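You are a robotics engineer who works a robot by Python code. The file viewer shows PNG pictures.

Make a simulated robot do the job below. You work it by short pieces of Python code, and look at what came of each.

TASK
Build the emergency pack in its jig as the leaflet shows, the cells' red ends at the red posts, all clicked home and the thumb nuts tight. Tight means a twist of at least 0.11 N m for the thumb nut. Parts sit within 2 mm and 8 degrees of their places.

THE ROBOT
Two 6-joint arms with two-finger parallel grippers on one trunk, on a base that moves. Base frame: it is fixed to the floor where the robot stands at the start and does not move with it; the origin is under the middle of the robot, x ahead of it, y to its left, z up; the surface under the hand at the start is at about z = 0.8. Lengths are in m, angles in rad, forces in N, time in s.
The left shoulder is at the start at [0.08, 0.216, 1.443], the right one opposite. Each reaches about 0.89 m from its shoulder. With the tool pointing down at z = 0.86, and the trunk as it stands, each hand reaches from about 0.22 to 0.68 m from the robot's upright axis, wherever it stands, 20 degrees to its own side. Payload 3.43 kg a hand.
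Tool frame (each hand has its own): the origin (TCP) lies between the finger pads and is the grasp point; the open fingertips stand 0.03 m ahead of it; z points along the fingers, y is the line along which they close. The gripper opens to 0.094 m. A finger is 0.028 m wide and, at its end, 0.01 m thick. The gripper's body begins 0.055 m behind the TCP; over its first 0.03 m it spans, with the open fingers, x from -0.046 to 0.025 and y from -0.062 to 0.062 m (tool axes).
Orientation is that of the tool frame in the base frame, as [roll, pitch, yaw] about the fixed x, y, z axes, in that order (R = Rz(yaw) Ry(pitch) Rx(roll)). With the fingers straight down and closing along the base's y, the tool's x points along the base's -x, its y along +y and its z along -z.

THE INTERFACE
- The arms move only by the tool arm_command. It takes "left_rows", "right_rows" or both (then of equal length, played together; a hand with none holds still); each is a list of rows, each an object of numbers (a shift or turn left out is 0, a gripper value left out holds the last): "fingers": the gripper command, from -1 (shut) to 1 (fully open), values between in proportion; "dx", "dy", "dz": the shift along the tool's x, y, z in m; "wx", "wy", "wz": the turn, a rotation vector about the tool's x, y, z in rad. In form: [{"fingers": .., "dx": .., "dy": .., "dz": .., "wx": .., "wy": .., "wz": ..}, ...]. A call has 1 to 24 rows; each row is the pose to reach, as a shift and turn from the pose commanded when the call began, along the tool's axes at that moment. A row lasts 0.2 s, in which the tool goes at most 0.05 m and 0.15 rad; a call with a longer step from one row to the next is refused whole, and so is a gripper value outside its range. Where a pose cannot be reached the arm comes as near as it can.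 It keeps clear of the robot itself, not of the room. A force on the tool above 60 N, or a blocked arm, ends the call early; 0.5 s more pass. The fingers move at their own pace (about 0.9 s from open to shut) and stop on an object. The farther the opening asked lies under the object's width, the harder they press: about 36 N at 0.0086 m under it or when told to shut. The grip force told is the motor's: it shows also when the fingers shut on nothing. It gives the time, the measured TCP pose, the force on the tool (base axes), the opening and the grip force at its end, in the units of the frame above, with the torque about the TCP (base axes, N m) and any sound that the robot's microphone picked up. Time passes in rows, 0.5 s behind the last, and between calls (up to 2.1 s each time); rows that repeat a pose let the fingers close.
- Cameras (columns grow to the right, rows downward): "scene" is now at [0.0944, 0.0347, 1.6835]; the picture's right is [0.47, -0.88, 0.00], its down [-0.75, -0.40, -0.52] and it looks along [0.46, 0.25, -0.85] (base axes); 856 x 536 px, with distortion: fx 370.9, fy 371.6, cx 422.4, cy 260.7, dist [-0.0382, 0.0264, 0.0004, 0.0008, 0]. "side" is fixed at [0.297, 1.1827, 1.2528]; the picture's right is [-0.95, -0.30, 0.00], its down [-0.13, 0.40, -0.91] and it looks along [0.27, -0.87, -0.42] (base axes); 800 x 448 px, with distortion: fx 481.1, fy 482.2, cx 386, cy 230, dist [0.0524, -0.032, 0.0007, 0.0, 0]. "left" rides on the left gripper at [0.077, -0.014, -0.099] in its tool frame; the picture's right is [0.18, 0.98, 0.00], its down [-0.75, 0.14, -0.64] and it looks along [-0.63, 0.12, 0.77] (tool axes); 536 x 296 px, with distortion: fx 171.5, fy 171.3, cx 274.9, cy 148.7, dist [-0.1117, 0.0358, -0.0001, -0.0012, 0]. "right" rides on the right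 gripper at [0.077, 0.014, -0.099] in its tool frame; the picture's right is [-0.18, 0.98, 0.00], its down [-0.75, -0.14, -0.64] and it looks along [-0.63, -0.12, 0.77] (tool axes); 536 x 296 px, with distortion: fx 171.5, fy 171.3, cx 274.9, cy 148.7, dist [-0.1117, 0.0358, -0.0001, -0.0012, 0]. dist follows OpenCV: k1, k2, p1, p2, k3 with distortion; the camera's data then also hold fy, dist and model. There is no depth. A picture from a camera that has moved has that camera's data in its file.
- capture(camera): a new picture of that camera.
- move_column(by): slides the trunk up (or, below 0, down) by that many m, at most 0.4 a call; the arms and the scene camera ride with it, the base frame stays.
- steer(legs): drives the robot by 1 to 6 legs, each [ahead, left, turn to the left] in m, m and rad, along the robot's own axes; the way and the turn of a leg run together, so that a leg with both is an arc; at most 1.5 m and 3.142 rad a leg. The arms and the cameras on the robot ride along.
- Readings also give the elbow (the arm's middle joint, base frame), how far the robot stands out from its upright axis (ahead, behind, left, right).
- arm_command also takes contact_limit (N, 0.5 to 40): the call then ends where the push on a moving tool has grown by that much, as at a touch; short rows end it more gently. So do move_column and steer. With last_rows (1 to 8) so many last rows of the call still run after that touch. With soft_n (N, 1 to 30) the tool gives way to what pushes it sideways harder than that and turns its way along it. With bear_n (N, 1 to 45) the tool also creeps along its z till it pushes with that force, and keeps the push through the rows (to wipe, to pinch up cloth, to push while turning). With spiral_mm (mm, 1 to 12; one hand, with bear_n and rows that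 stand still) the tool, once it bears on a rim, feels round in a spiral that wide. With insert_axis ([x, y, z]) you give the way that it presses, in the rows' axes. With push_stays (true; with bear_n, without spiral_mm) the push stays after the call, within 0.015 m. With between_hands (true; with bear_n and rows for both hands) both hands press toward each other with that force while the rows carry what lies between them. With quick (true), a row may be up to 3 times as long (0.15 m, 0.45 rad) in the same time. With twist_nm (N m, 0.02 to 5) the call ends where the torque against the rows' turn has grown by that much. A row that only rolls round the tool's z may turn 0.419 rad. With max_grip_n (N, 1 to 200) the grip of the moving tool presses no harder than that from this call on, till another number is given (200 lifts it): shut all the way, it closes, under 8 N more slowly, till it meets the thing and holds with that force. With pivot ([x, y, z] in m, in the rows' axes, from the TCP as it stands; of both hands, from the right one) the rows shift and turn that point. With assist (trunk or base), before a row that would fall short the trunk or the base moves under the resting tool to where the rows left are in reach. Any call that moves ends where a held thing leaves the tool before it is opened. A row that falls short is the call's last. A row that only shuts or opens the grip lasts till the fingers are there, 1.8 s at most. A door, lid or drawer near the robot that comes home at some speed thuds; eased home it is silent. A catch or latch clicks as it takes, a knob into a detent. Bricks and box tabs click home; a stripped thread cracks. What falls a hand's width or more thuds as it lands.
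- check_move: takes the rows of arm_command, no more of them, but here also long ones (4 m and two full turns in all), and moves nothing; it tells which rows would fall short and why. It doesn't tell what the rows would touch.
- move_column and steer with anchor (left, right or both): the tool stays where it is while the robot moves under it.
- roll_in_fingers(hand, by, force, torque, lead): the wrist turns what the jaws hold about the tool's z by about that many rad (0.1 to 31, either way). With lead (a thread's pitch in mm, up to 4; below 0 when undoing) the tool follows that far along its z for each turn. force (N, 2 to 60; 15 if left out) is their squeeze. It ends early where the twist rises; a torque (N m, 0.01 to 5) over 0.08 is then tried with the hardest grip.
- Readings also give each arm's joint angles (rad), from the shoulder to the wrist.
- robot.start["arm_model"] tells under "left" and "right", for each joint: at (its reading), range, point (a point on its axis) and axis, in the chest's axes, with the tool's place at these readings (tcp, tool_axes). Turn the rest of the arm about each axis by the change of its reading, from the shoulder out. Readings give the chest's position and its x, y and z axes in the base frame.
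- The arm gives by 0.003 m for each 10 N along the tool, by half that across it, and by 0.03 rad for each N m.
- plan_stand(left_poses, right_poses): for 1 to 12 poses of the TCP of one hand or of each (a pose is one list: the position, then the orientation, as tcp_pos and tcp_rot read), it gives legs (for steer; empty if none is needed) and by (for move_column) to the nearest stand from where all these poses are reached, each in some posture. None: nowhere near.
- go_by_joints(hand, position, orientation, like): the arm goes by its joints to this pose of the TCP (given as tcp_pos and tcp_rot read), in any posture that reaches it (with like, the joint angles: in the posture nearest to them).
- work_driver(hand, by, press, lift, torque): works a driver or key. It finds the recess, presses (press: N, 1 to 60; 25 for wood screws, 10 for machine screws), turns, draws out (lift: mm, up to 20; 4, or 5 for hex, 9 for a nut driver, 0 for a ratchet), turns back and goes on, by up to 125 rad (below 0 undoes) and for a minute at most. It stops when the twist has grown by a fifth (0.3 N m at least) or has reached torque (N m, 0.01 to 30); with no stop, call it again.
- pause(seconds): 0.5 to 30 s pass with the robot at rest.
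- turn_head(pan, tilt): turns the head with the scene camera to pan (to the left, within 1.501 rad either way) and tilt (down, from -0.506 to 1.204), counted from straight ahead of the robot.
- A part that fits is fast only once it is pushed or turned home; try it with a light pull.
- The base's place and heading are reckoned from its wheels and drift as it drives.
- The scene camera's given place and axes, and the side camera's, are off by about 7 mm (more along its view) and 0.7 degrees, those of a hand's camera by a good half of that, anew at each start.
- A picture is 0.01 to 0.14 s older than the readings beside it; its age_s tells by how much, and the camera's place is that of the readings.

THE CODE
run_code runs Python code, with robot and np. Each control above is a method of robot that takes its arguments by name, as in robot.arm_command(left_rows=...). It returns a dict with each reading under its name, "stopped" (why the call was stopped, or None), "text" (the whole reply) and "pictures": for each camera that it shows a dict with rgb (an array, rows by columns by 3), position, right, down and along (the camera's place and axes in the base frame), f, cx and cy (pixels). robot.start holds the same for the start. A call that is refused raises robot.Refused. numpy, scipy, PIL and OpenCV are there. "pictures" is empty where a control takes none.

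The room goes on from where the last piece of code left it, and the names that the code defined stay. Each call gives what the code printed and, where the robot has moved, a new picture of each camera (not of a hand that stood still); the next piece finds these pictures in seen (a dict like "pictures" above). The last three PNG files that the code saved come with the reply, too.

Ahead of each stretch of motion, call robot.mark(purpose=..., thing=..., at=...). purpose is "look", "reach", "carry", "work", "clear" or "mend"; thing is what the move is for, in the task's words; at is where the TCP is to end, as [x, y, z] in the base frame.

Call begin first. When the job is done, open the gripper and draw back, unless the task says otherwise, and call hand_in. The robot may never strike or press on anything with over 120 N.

Request:
begin()

```text
The code runs in /workdir/runs/start0.
t: 0.0
left_tcp_pos: [0.4195, 0.4816, 0.9989]
left_tcp_rot: [3.14, 0.001, 3.14]
left_force: [-0.3, 0.3, 0.0]
left_torque: [0.02, 0.0, 0.02]
left_finger_gap: 0.0941
left_gripper_force: 0.0
left_joint angles: [0.665, 0.255, 0.0, 1.758, 0.0, -2.011, -0.665]
left_elbow: [0.1809, 0.2923, 1.1006]
right_tcp_pos: [0.5757, 0.071, 1.0189]
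right_tcp_rot: [-3.14, 0.0, 3.142]
right_force: [0.0, 0.8, -0.4]
right_torque: [0.01, -0.03, 0.02]
right_finger_gap: 0.094
right_gripper_force: 0.1
right_joint angles: [-0.524, 0.672, 0.0, 1.147, 0.0, -1.819, 0.524]
right_elbow: [0.3029, -0.0884, 1.1839]
trunk travel left (down, up): [-0.774, 0.066]
robot x, y, heading: [0.0029, 0.0021, 0.003]
stands out: [0.627, 0.332, 0.544, 0.311]
chest position: [-0.0005, 0.0007, 1.4427]
chest axes: [[1.0, 0.0, -0.0002], [0.0, 1.0, -0.0001], [0.0002, 0.0001, 1.0]]
head pan, tilt: [0.496, 1.019]
at 0 s; pictures: scene, right, left, side
```

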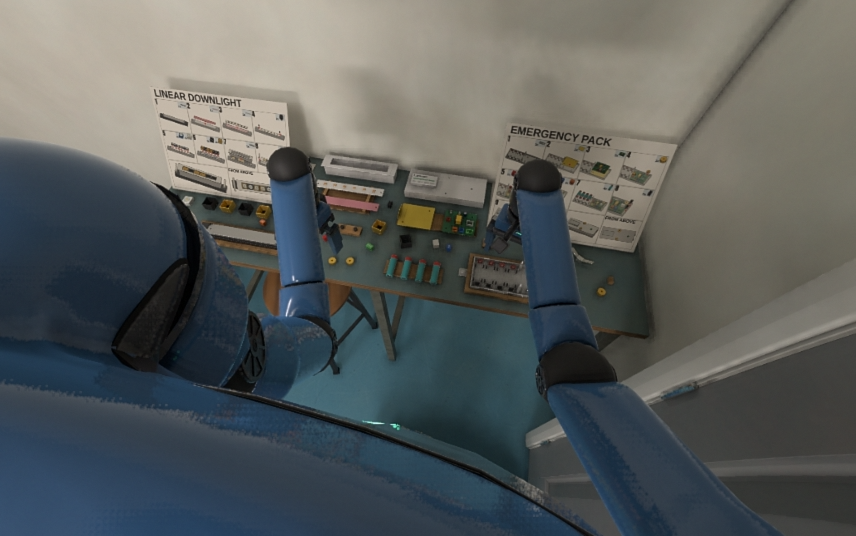

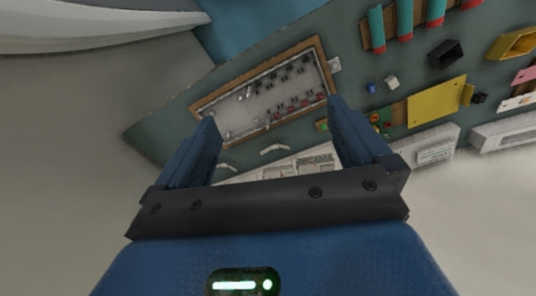

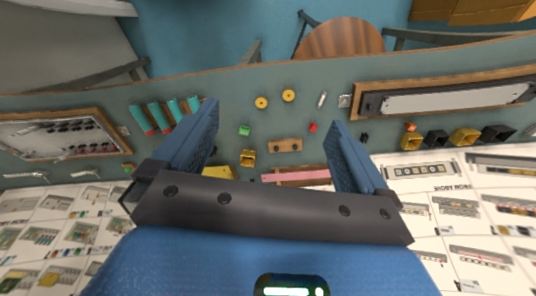

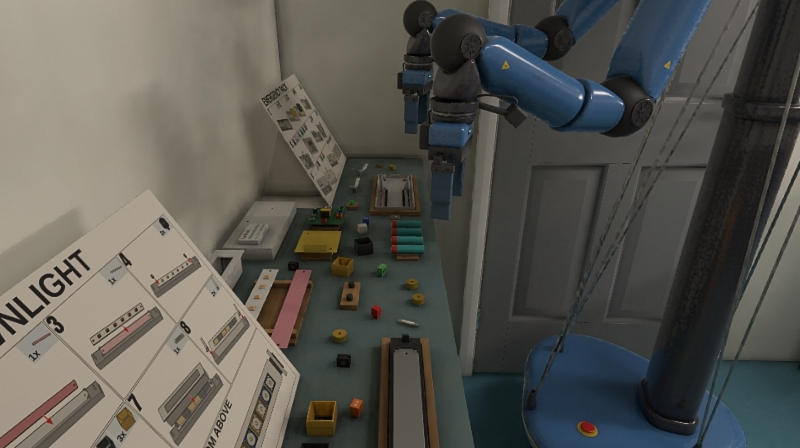

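```python
import cv2, os
from PIL import Image
print(robot.start.keys())
P=robot.start['pictures']
for k,v in P.items():
    print(k,{a:(b if a!='rgb' else b.shape) for a,b in v.items()})
print(robot.start['arm_model'])
def crop(p,box,s,name):
    im=Image.fromarray(p['rgb']).crop(box)
    im=im.resize((int(im.width*s),int(im.height*s)),Image.LANCZOS); im.save(name)
crop(P['scene'],(480,110,690,320),5,'a.png')
crop(P['scene'],(300,140,540,310),5,'b.png')
print(os.getcwd(), os.listdir('.'))
```

```text
dict_keys(['stopped', 'text', 't', 'left_tcp_pos', 'left_tcp_rot', 'left_force', 'left_torque', 'left_finger_gap', 'left_gripper_force', 'left_joint angles', 'left_elbow', 'right_tcp_pos', 'right_tcp_rot', 'right_force', 'right_torque', 'right_finger_gap', 'right_gripper_force', 'right_joint angles', 'right_elbow', 'trunk travel left (down, up)', 'robot x, y, heading', 'stands out', 'chest position', 'chest axes', 'head pan, tilt', 'pictures', 'arm_model'])
scene {'position': array([0.0944, 0.0347, 1.6835]), 'right': array([ 0.475, -0.88 ,  0.   ]), 'down': array([-0.75  , -0.4048, -0.5231]), 'along': array([ 0.4603,  0.2485, -0.8523]), 'f': 370.9, 'cx': 422.4, 'cy': 260.7, 'fy': 371.6, 'dist': array([-0.0382,  0.0264,  0.0004,  0.0008,  0.    ]), 'model': 'radial', 'age_s': 0.053, 'rgb': (536, 856, 3)}
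right {'position': array([0.4973, 0.0835, 1.1194]), 'right': array([ 1.843e-01,  9.828e-01, -1.000e-04]), 'down': array([ 0.754 , -0.1414,  0.6415]), 'along': array([ 0.6304, -0.1183, -0.7672]), 'f': 171.5, 'cx': 274.9, 'cy': 148.7, 'fy': 171.3, 'dist': array([-1.117e-01,  3.580e-02, -1.000e-04, -1.200e-03,  0.000e+00]), 'model': 'radial', 'age_s': 0.051, 'rgb': (296, 536, 3)}
left {'position': array([0.3413, 0.4664, 1.1001]), 'right': array([-0.1841,  0.9829,  0.0011]), 'down': array([0.7517, 0.1401, 0.6445]), 'along': array([ 0.6333,  0.1195, -0.7646]), 'f': 171.5, 'cx': 274.9, 'cy': 148.7, 'fy': 171.3, 'dist': array([-1.117e-01,  3.580e-02, -1.000e-04, -1.200e-03,  0.000e+00]), 'model': 'radial', 'age_s': 0.04, 'rgb': (296, 536, 3)}
side {'position': array([0.297 , 1.1827, 1.2528]), 'right': array([-0.9533, -0.3019,  0.    ]), 'down': array([-0.1261,  0.3982, -0.9086]), 'along': array([ 0.2743, -0.8662, -0.4177]), 'f': 481.1, 'cx': 386.0, 'cy': 230.0, 'fy': 482.2, 'dist': array([ 0.0524, -0.032 ,  0.0007,  0.    ,  0.    ]), 'model': 'radial', 'age_s': 0.028, 'rgb': (448, 800, 3)}
{'left': {'at': [0.6648, 0.25552, 0.0, 1.7572, 0.0, -2.0101, -0.6648], 'range': [[-1.8675, 1.8675], [-1.15192, 2.16421], [0.0, 0.0], [0.03491, 2.56563], [-2.86234, 2.86234], [-2.00713, 2.00713], [-3.00197, 3.00197]], 'point': [[0.0796, 0.2154, 0.1021], [0.0797, 0.2155, 0.0003], [0.1013, 0.2324, -0.1049], [0.18, 0.2941, -0.341], [0.2648, 0.3605, -0.331], [0.4184, 0.4809, -0.2386], [0.4185, 0.481, -0.3086]], 'axis': [[-0.0002, -0.0001, 1.0], [0.6169, -0.787, 0.0001], [0.0, 0.0, 0.0], [0.6169, -0.787, 0.0001], [-0.7113, -0.5576, -0.4279], [0.6169, -0.787, 0.0], [-0.0022, -0.0018, 1.0]], 'slides': [False, False, False, False, False, False, False], 'tcp': [0.4188, 0.4813, -0.4436], 'tool_axes': [[-1.0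, 0.0, -0.0022], [0.0, 1.0, 0.0018], [0.0022, 0.0018, -1.0]]}, 'right': {'at': [-0.52325, 0.67213, 0.0, 1.14703, 0.0, -1.81916, 0.52308], 'range': [[-1.8675, 1.8675], [-1.15192, 2.16421], [0.0, 0.0], [0.03491, 2.56563], [-2.86234, 2.86234], [-2.00713, 2.00713], [-3.00197, 3.00197]], 'point': [[0.0796, -0.2158, 0.1021], [0.0797, -0.2158, 0.0002], [0.1383, -0.182, -0.0849], [0.3003, -0.0885, -0.2603], [0.3935, -0.0348, -0.2711], [0.5748, 0.0698, -0.218], [0.5748, 0.0698, -0.288]], 'axis': [[0.0002, 0.0001, -1.0], [0.4996, -0.8662, 0.0], [0.0, 0.0, 0.0], [0.4996, -0.8662, 0.0], [0.8396, 0.4843, 0.2462], [0.4996, -0.8662, 0.0001], [0.0003, 0.0001, -1.0]], 'slides': [False, False, False, False, False, False, False], 'tcp': [0.5749, 0.0698, -0.423], 'tool_axes': [[-1.0, -0.0001, -0.0003], [-0.0001, 1.0, 0.0001], [0.0003, 0.0001, -1.0]]}}
/workdir/runs/start0 ['now.json', '.link', '.new', 'a.png', '.mark', '.shown', 'printed.txt', 'pics', 'b.png']
at 0 s; pictures: a.png, b.png
```

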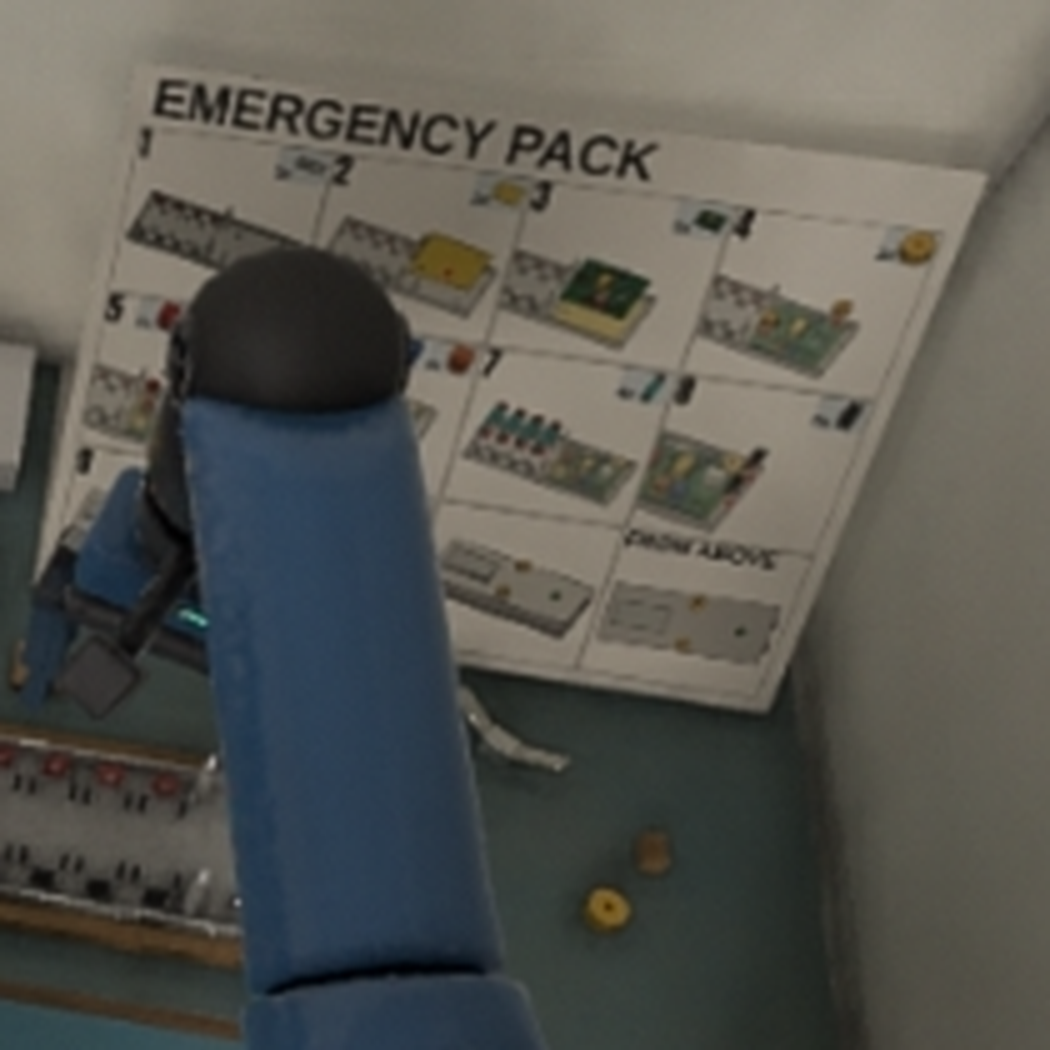

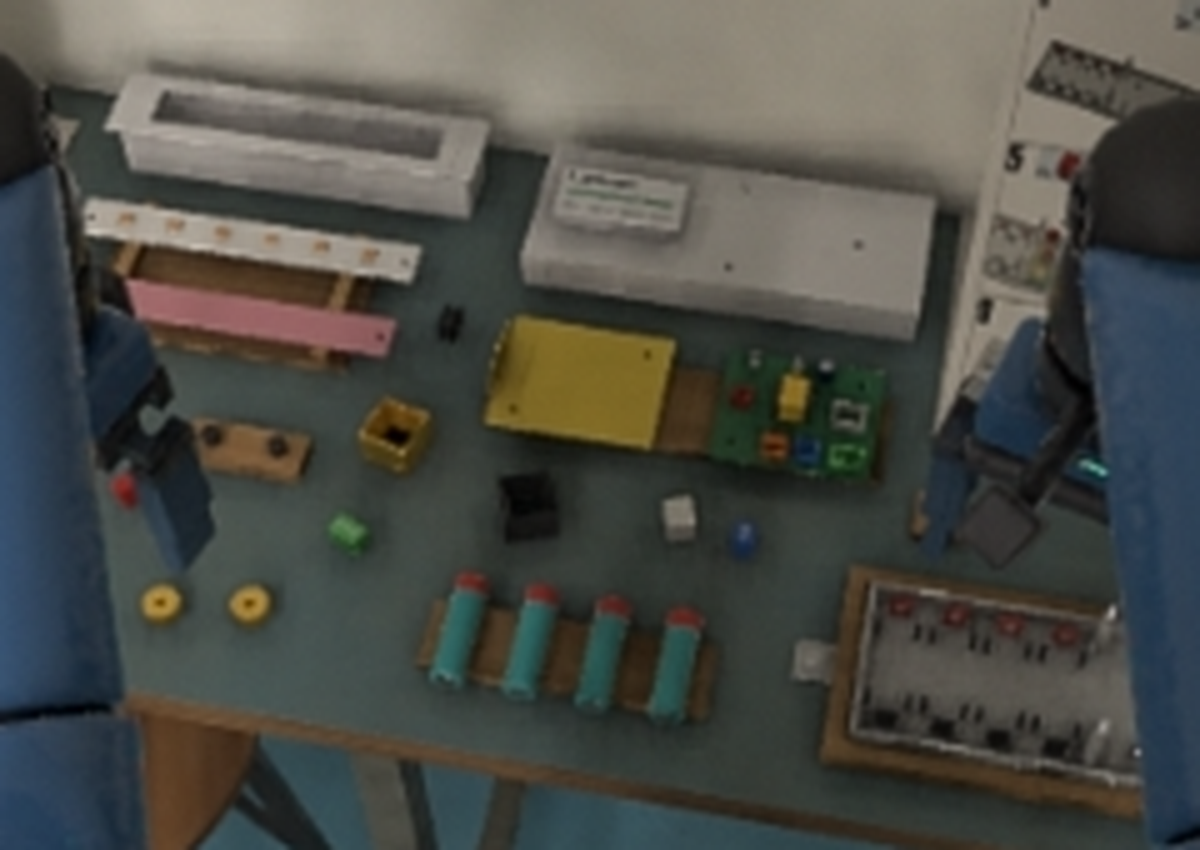

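```python
from scipy.spatial.transform import Rotation as Rot
def camKD(p):
    K=np.array([[p['f'],0,p['cx']],[0,p.get('fy',p['f']),p['cy']],[0,0,1.]]); return K,np.array(p['dist'],float)
def camR(p):
    R=np.stack([p['right'],p['down'],p['along']],1); u,s,vt=np.linalg.svd(R); return u@vt
def ray(p,uv):
    K,D=camKD(p); uv=np.array(uv,float).reshape(-1,1,2)
    n=cv2.undistortPointsIter(uv,K,D,None,None,(3,50,1e-10)).reshape(-1,2)
    d=np.c_[n,np.ones(len(n))]@camR(p).T
    return d/np.linalg.norm(d,axis=1)[:,None]
def bp(p,uv,z):
    d=ray(p,uv); o=np.array(p['position']); t=(z-o[2])/d[:,2]
    return (o+d*t[:,None]).squeeze()
def proj(p,X):
    K,D=camKD(p); X=np.array(X,float).reshape(-1,3)
    c=(X-p['position'])@camR(p); x=c[:,0]/c[:,2]; y=c[:,1]/c[:,2]
    r2=x*x+y*y; k1,k2,p1,p2,k3=D
    f=1+k1*r2+k2*r2*r2+k3*r2**3
    xd=x*f+2*p1*x*y+p2*(r2+2*x*x); yd=y*f+p1*(r2+2*y*y)+2*p2*x*y
    uv=np.c_[K[0,0]*xd+K[0,2],K[1,1]*yd+K[1,2]]
    uv[c[:,2]<=0]=-1e4
    return uv.squeeze()
def tri(obs):
    A=np.zeros((3,3));b=np.zeros(3)
    for p,uv in obs:
        d=ray(p,uv)[0];M=np.eye(3)-np.outer(d,d);A+=M;b+=M@p['position']
    X=np.linalg.solve(A,b)
    return X,[np.round(proj(p,X)-uv,1) for p,uv in obs]
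def warp(p,O,U,V,w,h,res,interp=cv2.INTER_CUBIC):
    # O top-left corner, U right, V down
    W,H=int(w/res),int(h/res)
    i,j=np.meshgrid(np.arange(W),np.arange(H))
    X=np.array(O)+res*(i[...,None]*np.array(U)+j[...,None]*np.array(V))
    uv=proj(p,X.reshape(-1,3)).reshape(H,W,2).astype(np.float32)
    return cv2.remap(p['rgb'],uv[...,0],uv[...,1],interp)
S0=P['scene'];D0=P['side']
print(bp(S0,[(325,279),(540,317),(650,339),(230,261)],0.8))
print(bp(S0,[(310,158),(490,182)],0.8))
print(tri([(S0,(332,260.6)),(D0,(417,299))]),tri([(S0,(350,260.8)),(D0,(412,283))]),tri([(S0,(370,246.6)),(D0,(381,269))]),tri([(S0,(601.5,292)),(D0,(392,167))]))
im=warp(S0,[1.1,1.1,0.8],[0,-1,0],[-1,0,0],1.5,1.1,0.001)
Image.fromarray(im).save('a.png')
crop(D0,(200,60,480,340),4,'b.png')
```

```text
[[ 0.39438169  0.49786608  0.8       ]
 [ 0.56602286 -0.05350252  0.8       ]
 [ 0.64005799 -0.31646586  0.8       ]
 [ 0.31299218  0.76955058  0.8       ]]
[[0.74951751 0.82184409 0.8       ]
 [0.93641952 0.24174844 0.8       ]]
(array([0.45179643, 0.5115938 , 0.80817561]), [array([ 0.6, -1.1]), array([1.8, 0.9])]) (array([0.47337391, 0.4661187 , 0.80978649]), [array([ 0.4, -0.8]), array([1.2, 0.7])]) (array([0.53868218, 0.4414319 , 0.81323348]), [array([ 0.4, -1. ]), array([1.4, 0.9])]) (array([ 0.70588946, -0.17284546,  0.81235359]), [array([ 0.2, -0.5]), array([0.4, 0.3])])
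at 0 s; pictures: a.png, b.png
```

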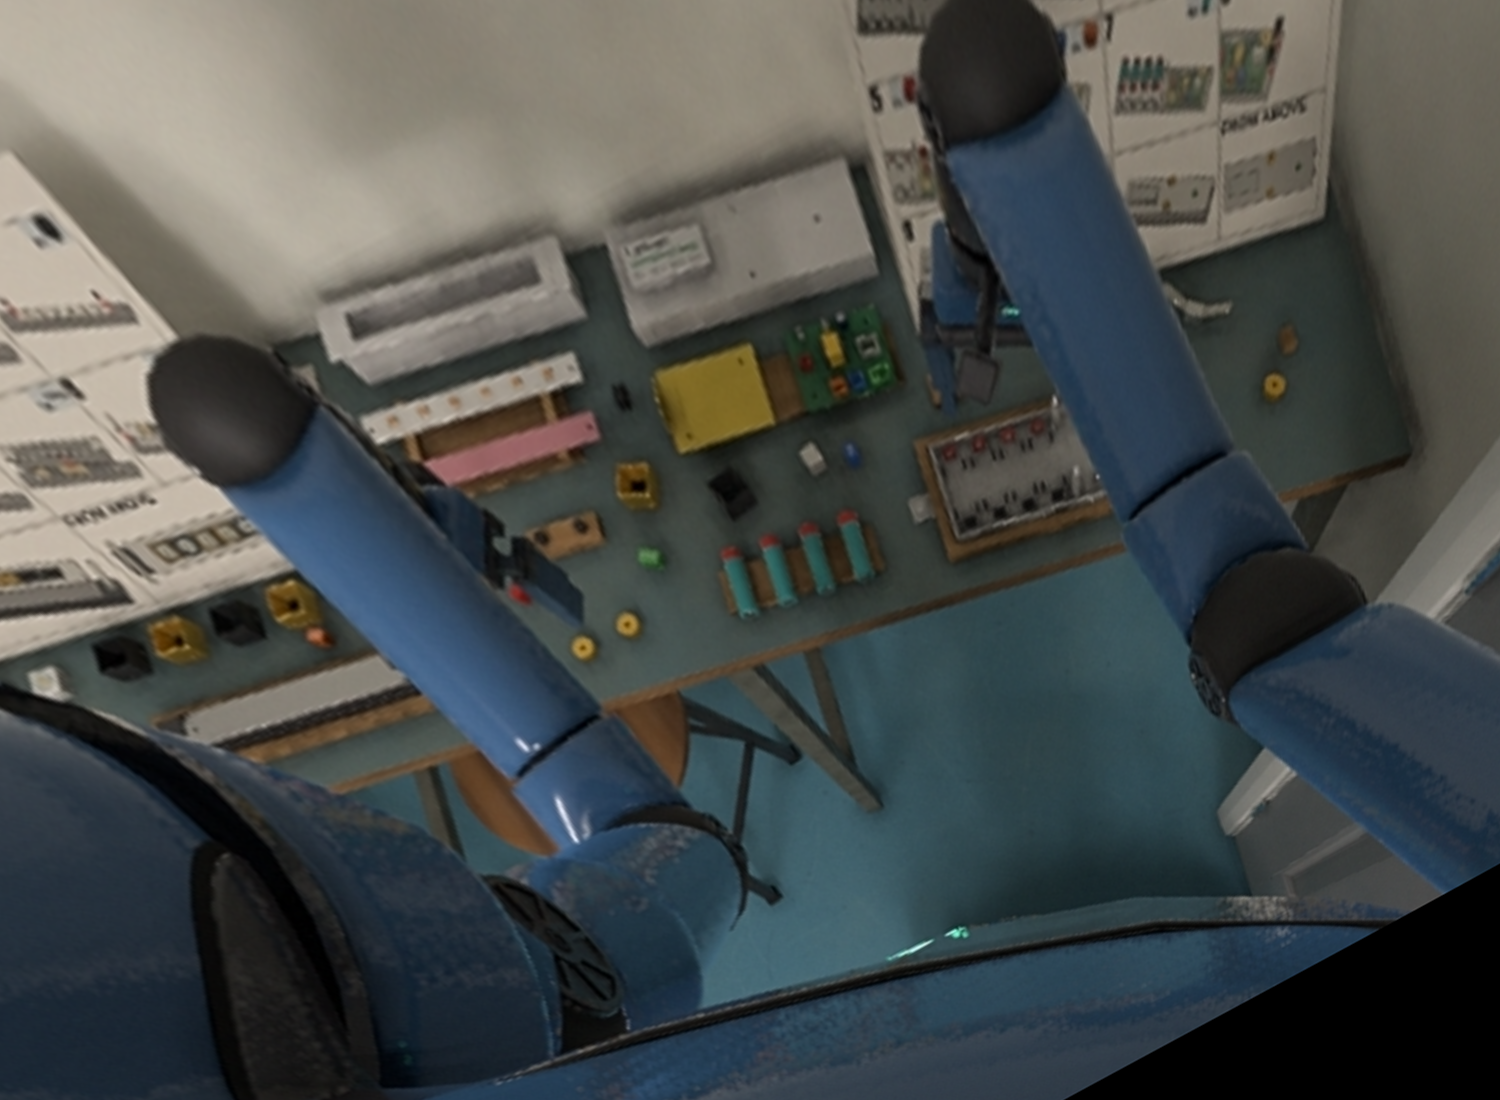

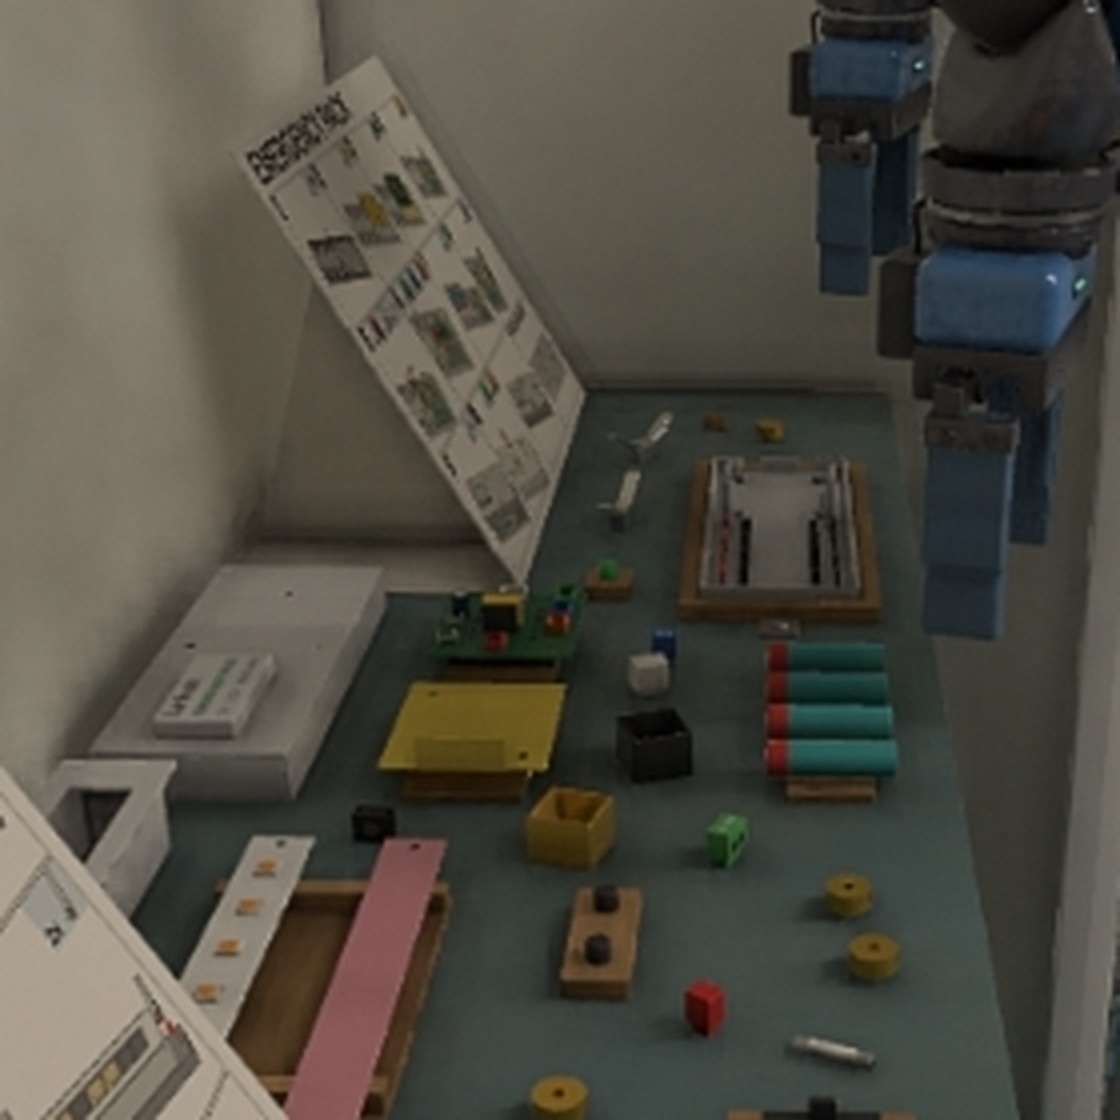

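```python
A0=0.30
def toB(X,a=None):
    a=A0 if a is None else a
    X=np.array(X,float); c,s=np.cos(a),np.sin(a)
    return X@np.array([[c,-s,0],[s,c,0],[0,0,1.]])
def frB(X,a=None):
    a=A0 if a is None else a
    X=np.array(X,float); c,s=np.cos(a),np.sin(a)
    return X@np.array([[c,-s,0],[s,c,0],[0,0,1.]]).T
np.set_printoptions(precision=4,suppress=True,linewidth=160)
print('floor',toB(bp(S0,[(393,358),(337,374),(376,328),(528,446),(527,385),(533,470)],0)))
print('leaflet',[toB(tri(o)[0]) for o in [[(S0,(508,123)),(D0,(258.5,98))],[(S0,(677,144.5)),(D0,(294,74))],[(S0,(633.5,252.5)),(D0,(346.5,158))]]])
print('edge',toB(bp(S0,[(325,279),(540,317),(650,339),(230,261)],0.8)))
for z in (0.2,0.3,0.4):
    print(z,bp(D0,[(525,400),(540,350),(575,336),(745,440),(670,405)],z))
crop(S0,(220,250,660,536),3,'a.png')
crop(P['left'],(0,0,536,296),3,'b.png')
crop(P['right'],(100,0,536,220),3.5,'c.png')
```

```text
floor [[ 0.5739  0.2367  0.    ]
 [ 0.4531  0.4674  0.    ]
 [ 0.6998  0.3508  0.    ]
 [ 0.3241 -0.3921  0.    ]
 [ 0.5701 -0.3751  0.    ]
 [ 0.2406 -0.4162  0.    ]]
leaflet [array([ 0.9219, -0.0557,  1.0669]), array([ 0.918 , -0.4671,  1.0701]), array([ 0.7698, -0.4707,  0.8116])]
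edge [[ 0.5239  0.3591  0.8   ]
 [ 0.5249 -0.2184  0.8   ]
 [ 0.5179 -0.4915  0.8   ]
 [ 0.5264  0.6427  0.8   ]]
0.2 [[ 0.2362  0.0169  0.2   ]
 [ 0.1993 -0.234   0.2   ]
 [ 0.0846 -0.3518  0.2   ]
 [-0.3254 -0.0175  0.2   ]
 [-0.1624 -0.0946  0.2   ]]
0.3 [[ 0.2419  0.1277  0.3   ]
 [ 0.2086 -0.0995  0.3   ]
 [ 0.1048 -0.2061  0.3   ]
 [-0.2663  0.0965  0.3   ]
 [-0.1188  0.0267  0.3   ]]
0.4 [[ 0.2477  0.2384  0.4   ]
 [ 0.2179  0.0351  0.4   ]
 [ 0.125  -0.0603  0.4   ]
 [-0.2072  0.2105  0.4   ]
 [-0.0751  0.148   0.4   ]]
at 0 s; pictures: a.png, b.png, c.png
```

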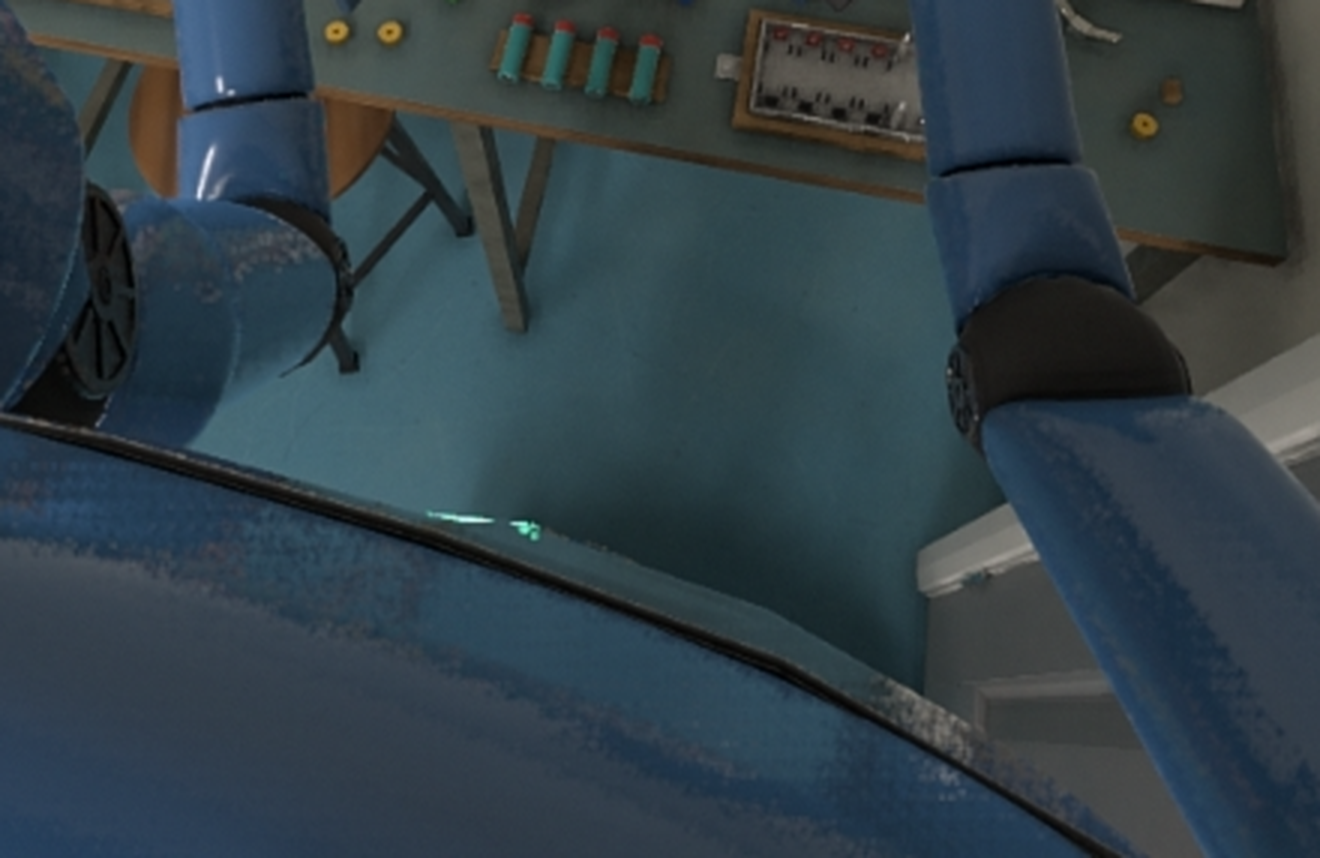

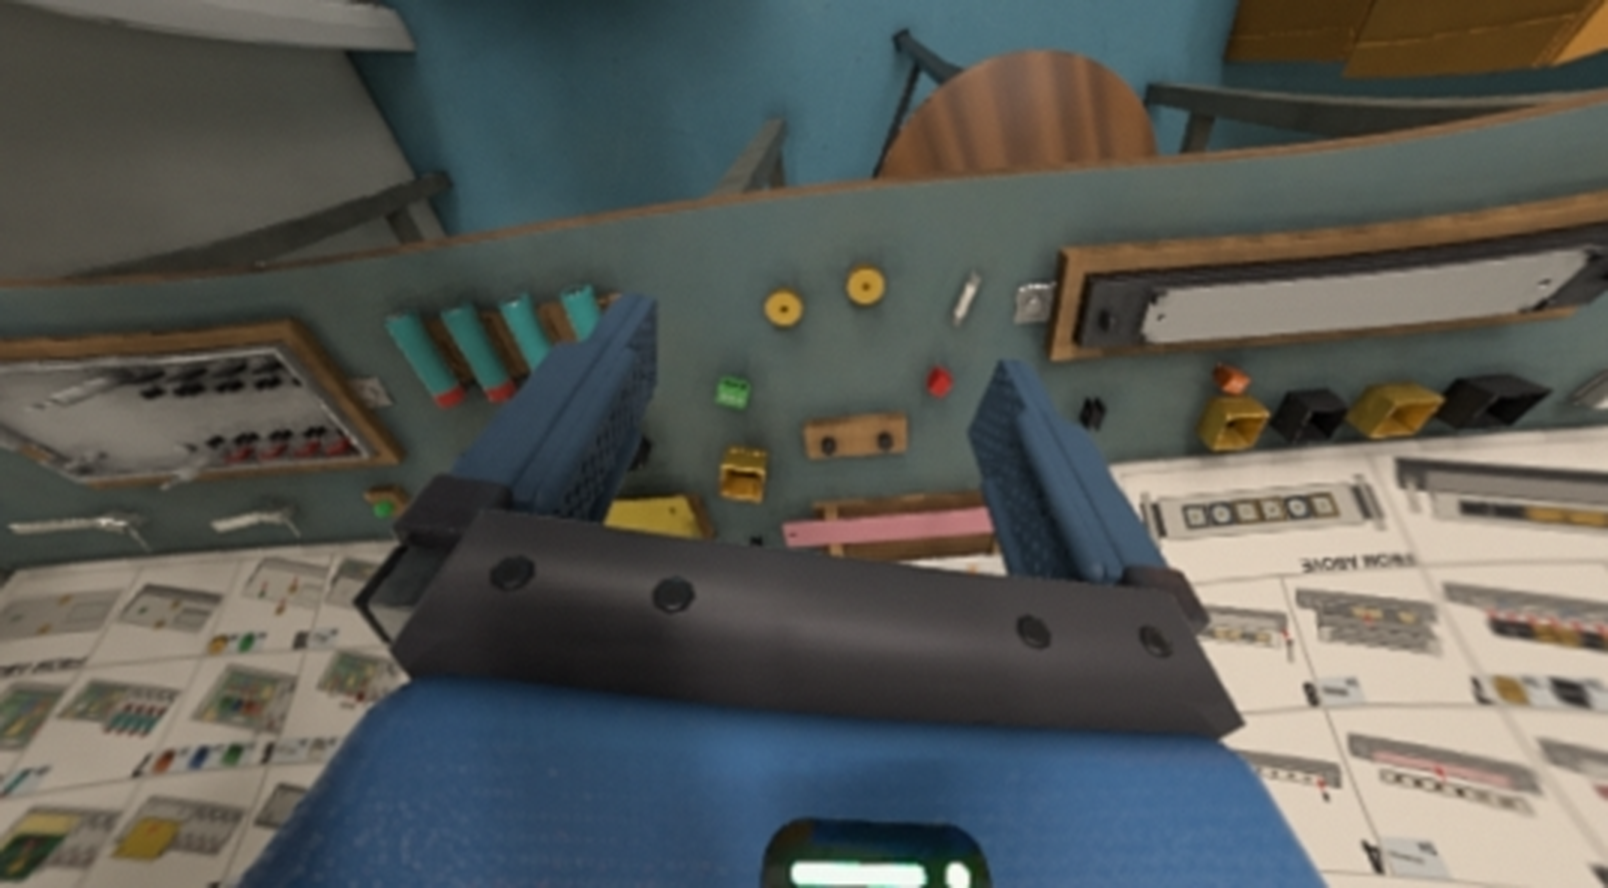

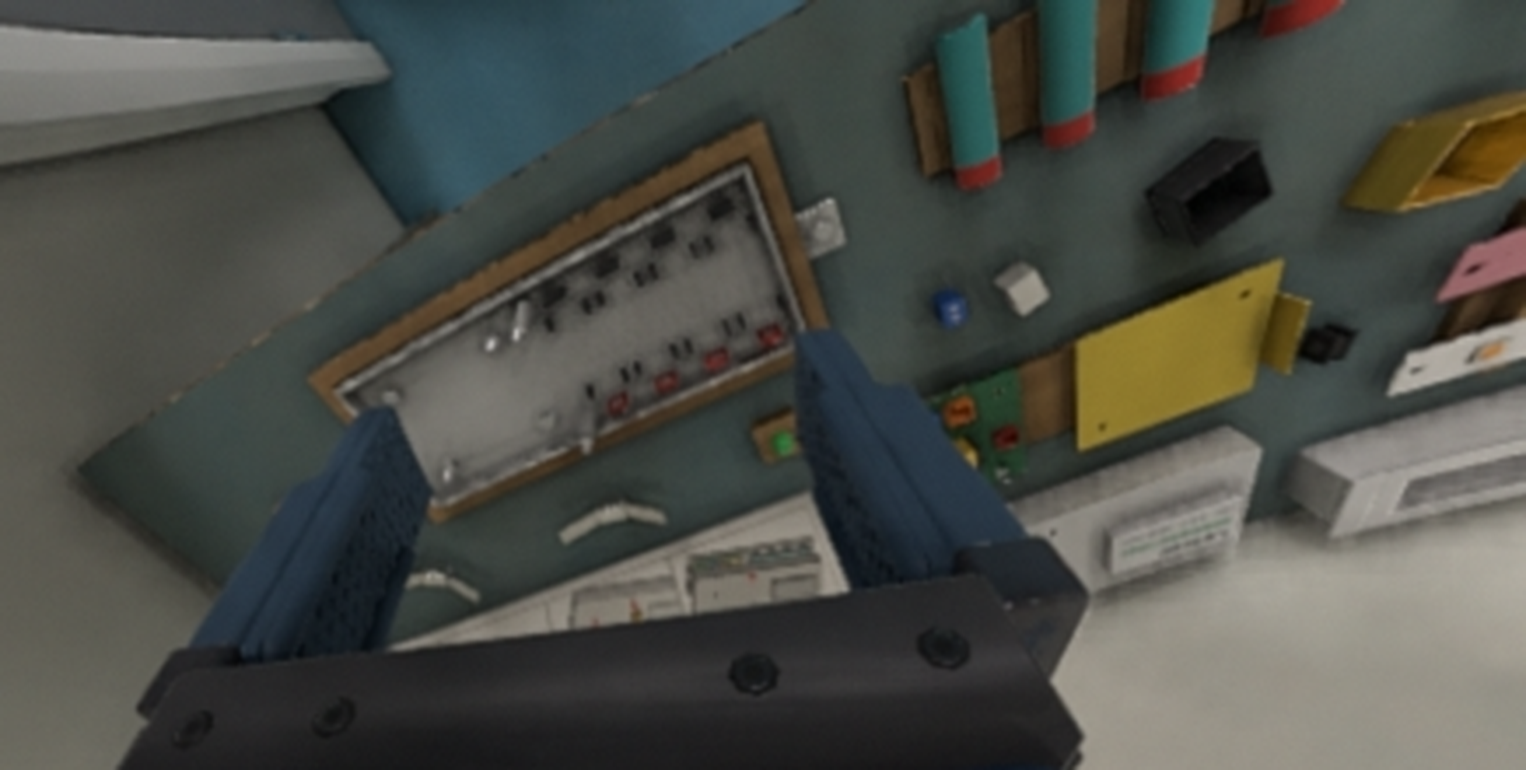

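```python
robot.mark(purpose="reach",thing="the bench with the jig and the parts",at=[0.776,0.19,1.019])
r=robot.steer(legs=[[0.21,0.052,0.10]])
print(r['text'])
r=robot.turn_head(pan=0.10,tilt=1.05)
print(r['text'])
```

```text
t: 2.8
left_tcp_pos: [0.5775, 0.583, 0.9994]
left_tcp_rot: [3.14, 0.002, -3.042]
left_force: [-0.1, 0.3, 1.0]
left_torque: [-0.03, 0.01, 0.01]
left_finger_gap: 0.0941
left_gripper_force: 0.0
left_joint angles: [0.665, 0.255, 0.0, 1.758, 0.0, -2.011, -0.665]
left_elbow: [0.3628, 0.3706, 1.0989]
right_tcp_pos: [0.7731, 0.1894, 1.0201]
right_tcp_rot: [-3.141, -0.001, -3.042]
right_force: [-0.4, 0.4, 0.0]
right_torque: [0.01, 0.0, 0.01]
right_finger_gap: 0.094
right_gripper_force: 0.2
right_joint angles: [-0.524, 0.672, 0.0, 1.147, 0.0, -1.819, 0.524]
right_elbow: [0.5185, -0.0004, 1.184]
trunk travel left (down, up): [-0.774, 0.066]
robot x, y, heading: [0.2102, 0.0629, 0.1]
stands out: [0.626, 0.378, 0.543, 0.353]
chest position: [0.2075, 0.0622, 1.4425]
chest axes: [[0.995, 0.1001, 0.0008], [-0.1001, 0.995, 0.0003], [-0.0008, -0.0004, 1.0]]
head pan, tilt: [0.496, 1.019]
t: 4.1
left_tcp_pos: [0.5796, 0.5834, 0.9986]
left_tcp_rot: [3.14, 0.002, -3.042]
left_force: [-0.2, -0.1, -0.3]
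left_torque: [0.0, 0.02, 0.05]
left_finger_gap: 0.0941
left_gripper_force: 0.1
left_joint angles: [0.665, 0.255, 0.0, 1.758, 0.0, -2.011, -0.665]
left_elbow: [0.3628, 0.3706, 1.0989]
right_tcp_pos: [0.7769, 0.1901, 1.0187]
right_tcp_rot: [-3.141, -0.001, -3.042]
right_force: [0.1, -0.3, 0.5]
right_torque: [0.0, -0.03, -0.04]
right_finger_gap: 0.094
right_gripper_force: 0.1
right_joint angles: [-0.524, 0.672, 0.0, 1.147, 0.0, -1.819, 0.524]
right_elbow: [0.5168, 0.0064, 1.1842]
trunk travel left (down, up): [-0.774, 0.066]
robot x, y, heading: [0.2104, 0.063, 0.1]
stands out: [0.627, 0.378, 0.543, 0.353]
chest position: [0.2111, 0.0635, 1.443]
chest axes: [[0.995, 0.1001, -0.0001], [-0.1001, 0.995, 0.0], [0.0, 0.0, 1.0]]
head pan, tilt: [0.099, 1.051]
at 4 s; pictures: scene, right, left, side
```

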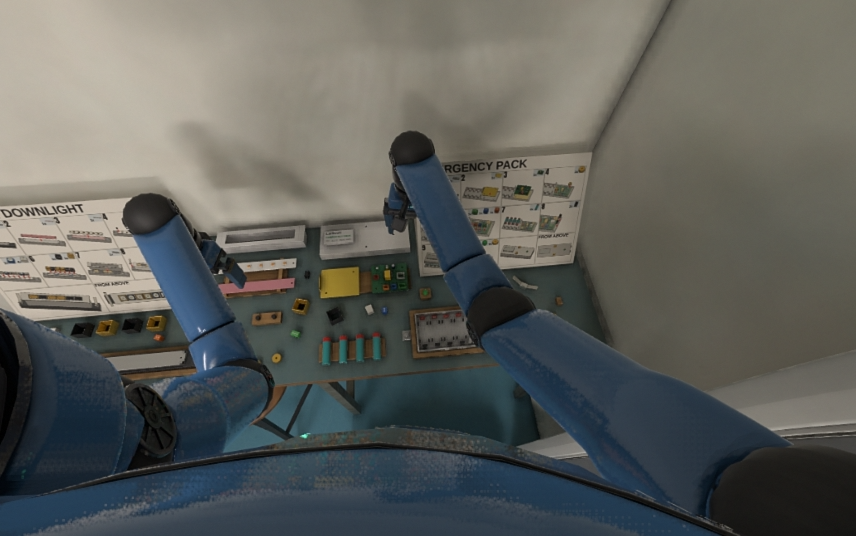

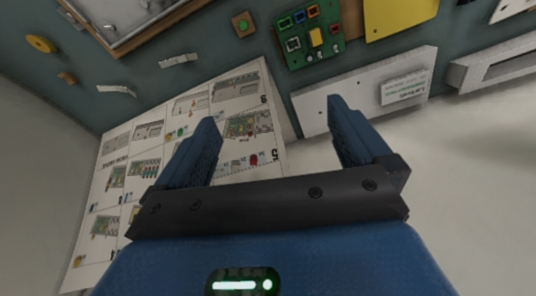

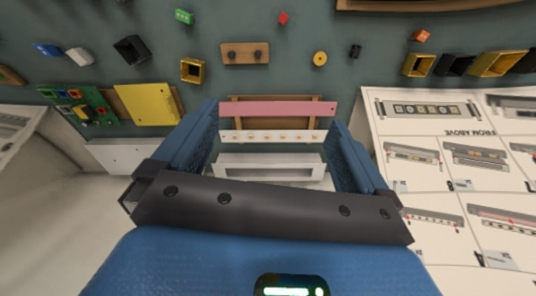

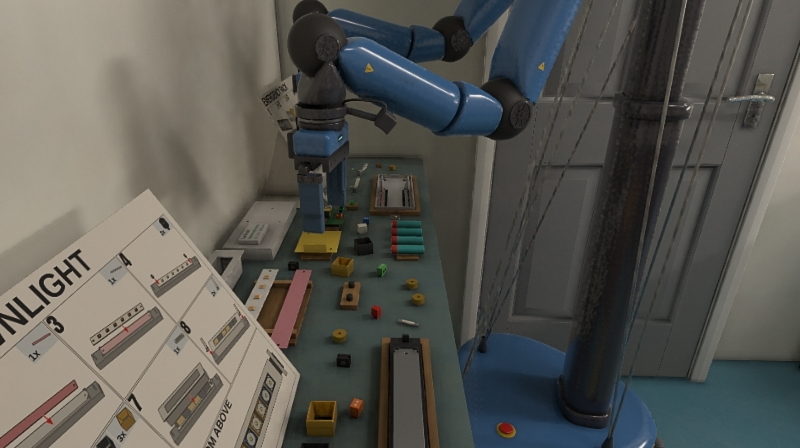

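```python
import copy,pickle
LOG=[]
def keep(tag,cams=('scene','right','left','side')):
    d={}
    for c in cams:
        r=robot.capture(camera=c); d[c]=r['pictures'][c]
    e=dict(tag=tag,pics=d,r={k:v for k,v in r.items() if k not in('pictures',)})
    LOG.append(e); return d
LOG.append(dict(tag='start',pics=P,r={k:v for k,v in robot.start.items() if k!='pictures'}))
Q=keep('stand')
print(LOG[-1]['r'])
TL=frB([0.9219,-0.0557,1.0669]);TR=frB([0.918,-0.4671,1.0701]);BR=frB([0.7698,-0.4707,0.8116])
LU=(TR-TL)/np.linalg.norm(TR-TL);LV=(BR-TR);LV-=LU*(LV@LU);LV/=np.linalg.norm(LV)
def leaf(p,name,res=0.0004,x0=-0.02,y0=-0.02,w=0.46,h=0.35):
    Image.fromarray(warp(p,TL+x0*LU+y0*LV,LU,LV,w,h,res)).save(name)
leaf(Q['scene'],'a.png');leaf(Q['right'],'b.png')
im=Image.fromarray(Q['right']['rgb']).crop((180,0,450,180)).rotate(180);im.resize((1350,900),Image.LANCZOS).save('c.png')
```

```text
{'stopped': None, 'text': 'taken', 'taken': ''}
at 4 s; pictures: a.png, b.png, c.png
```

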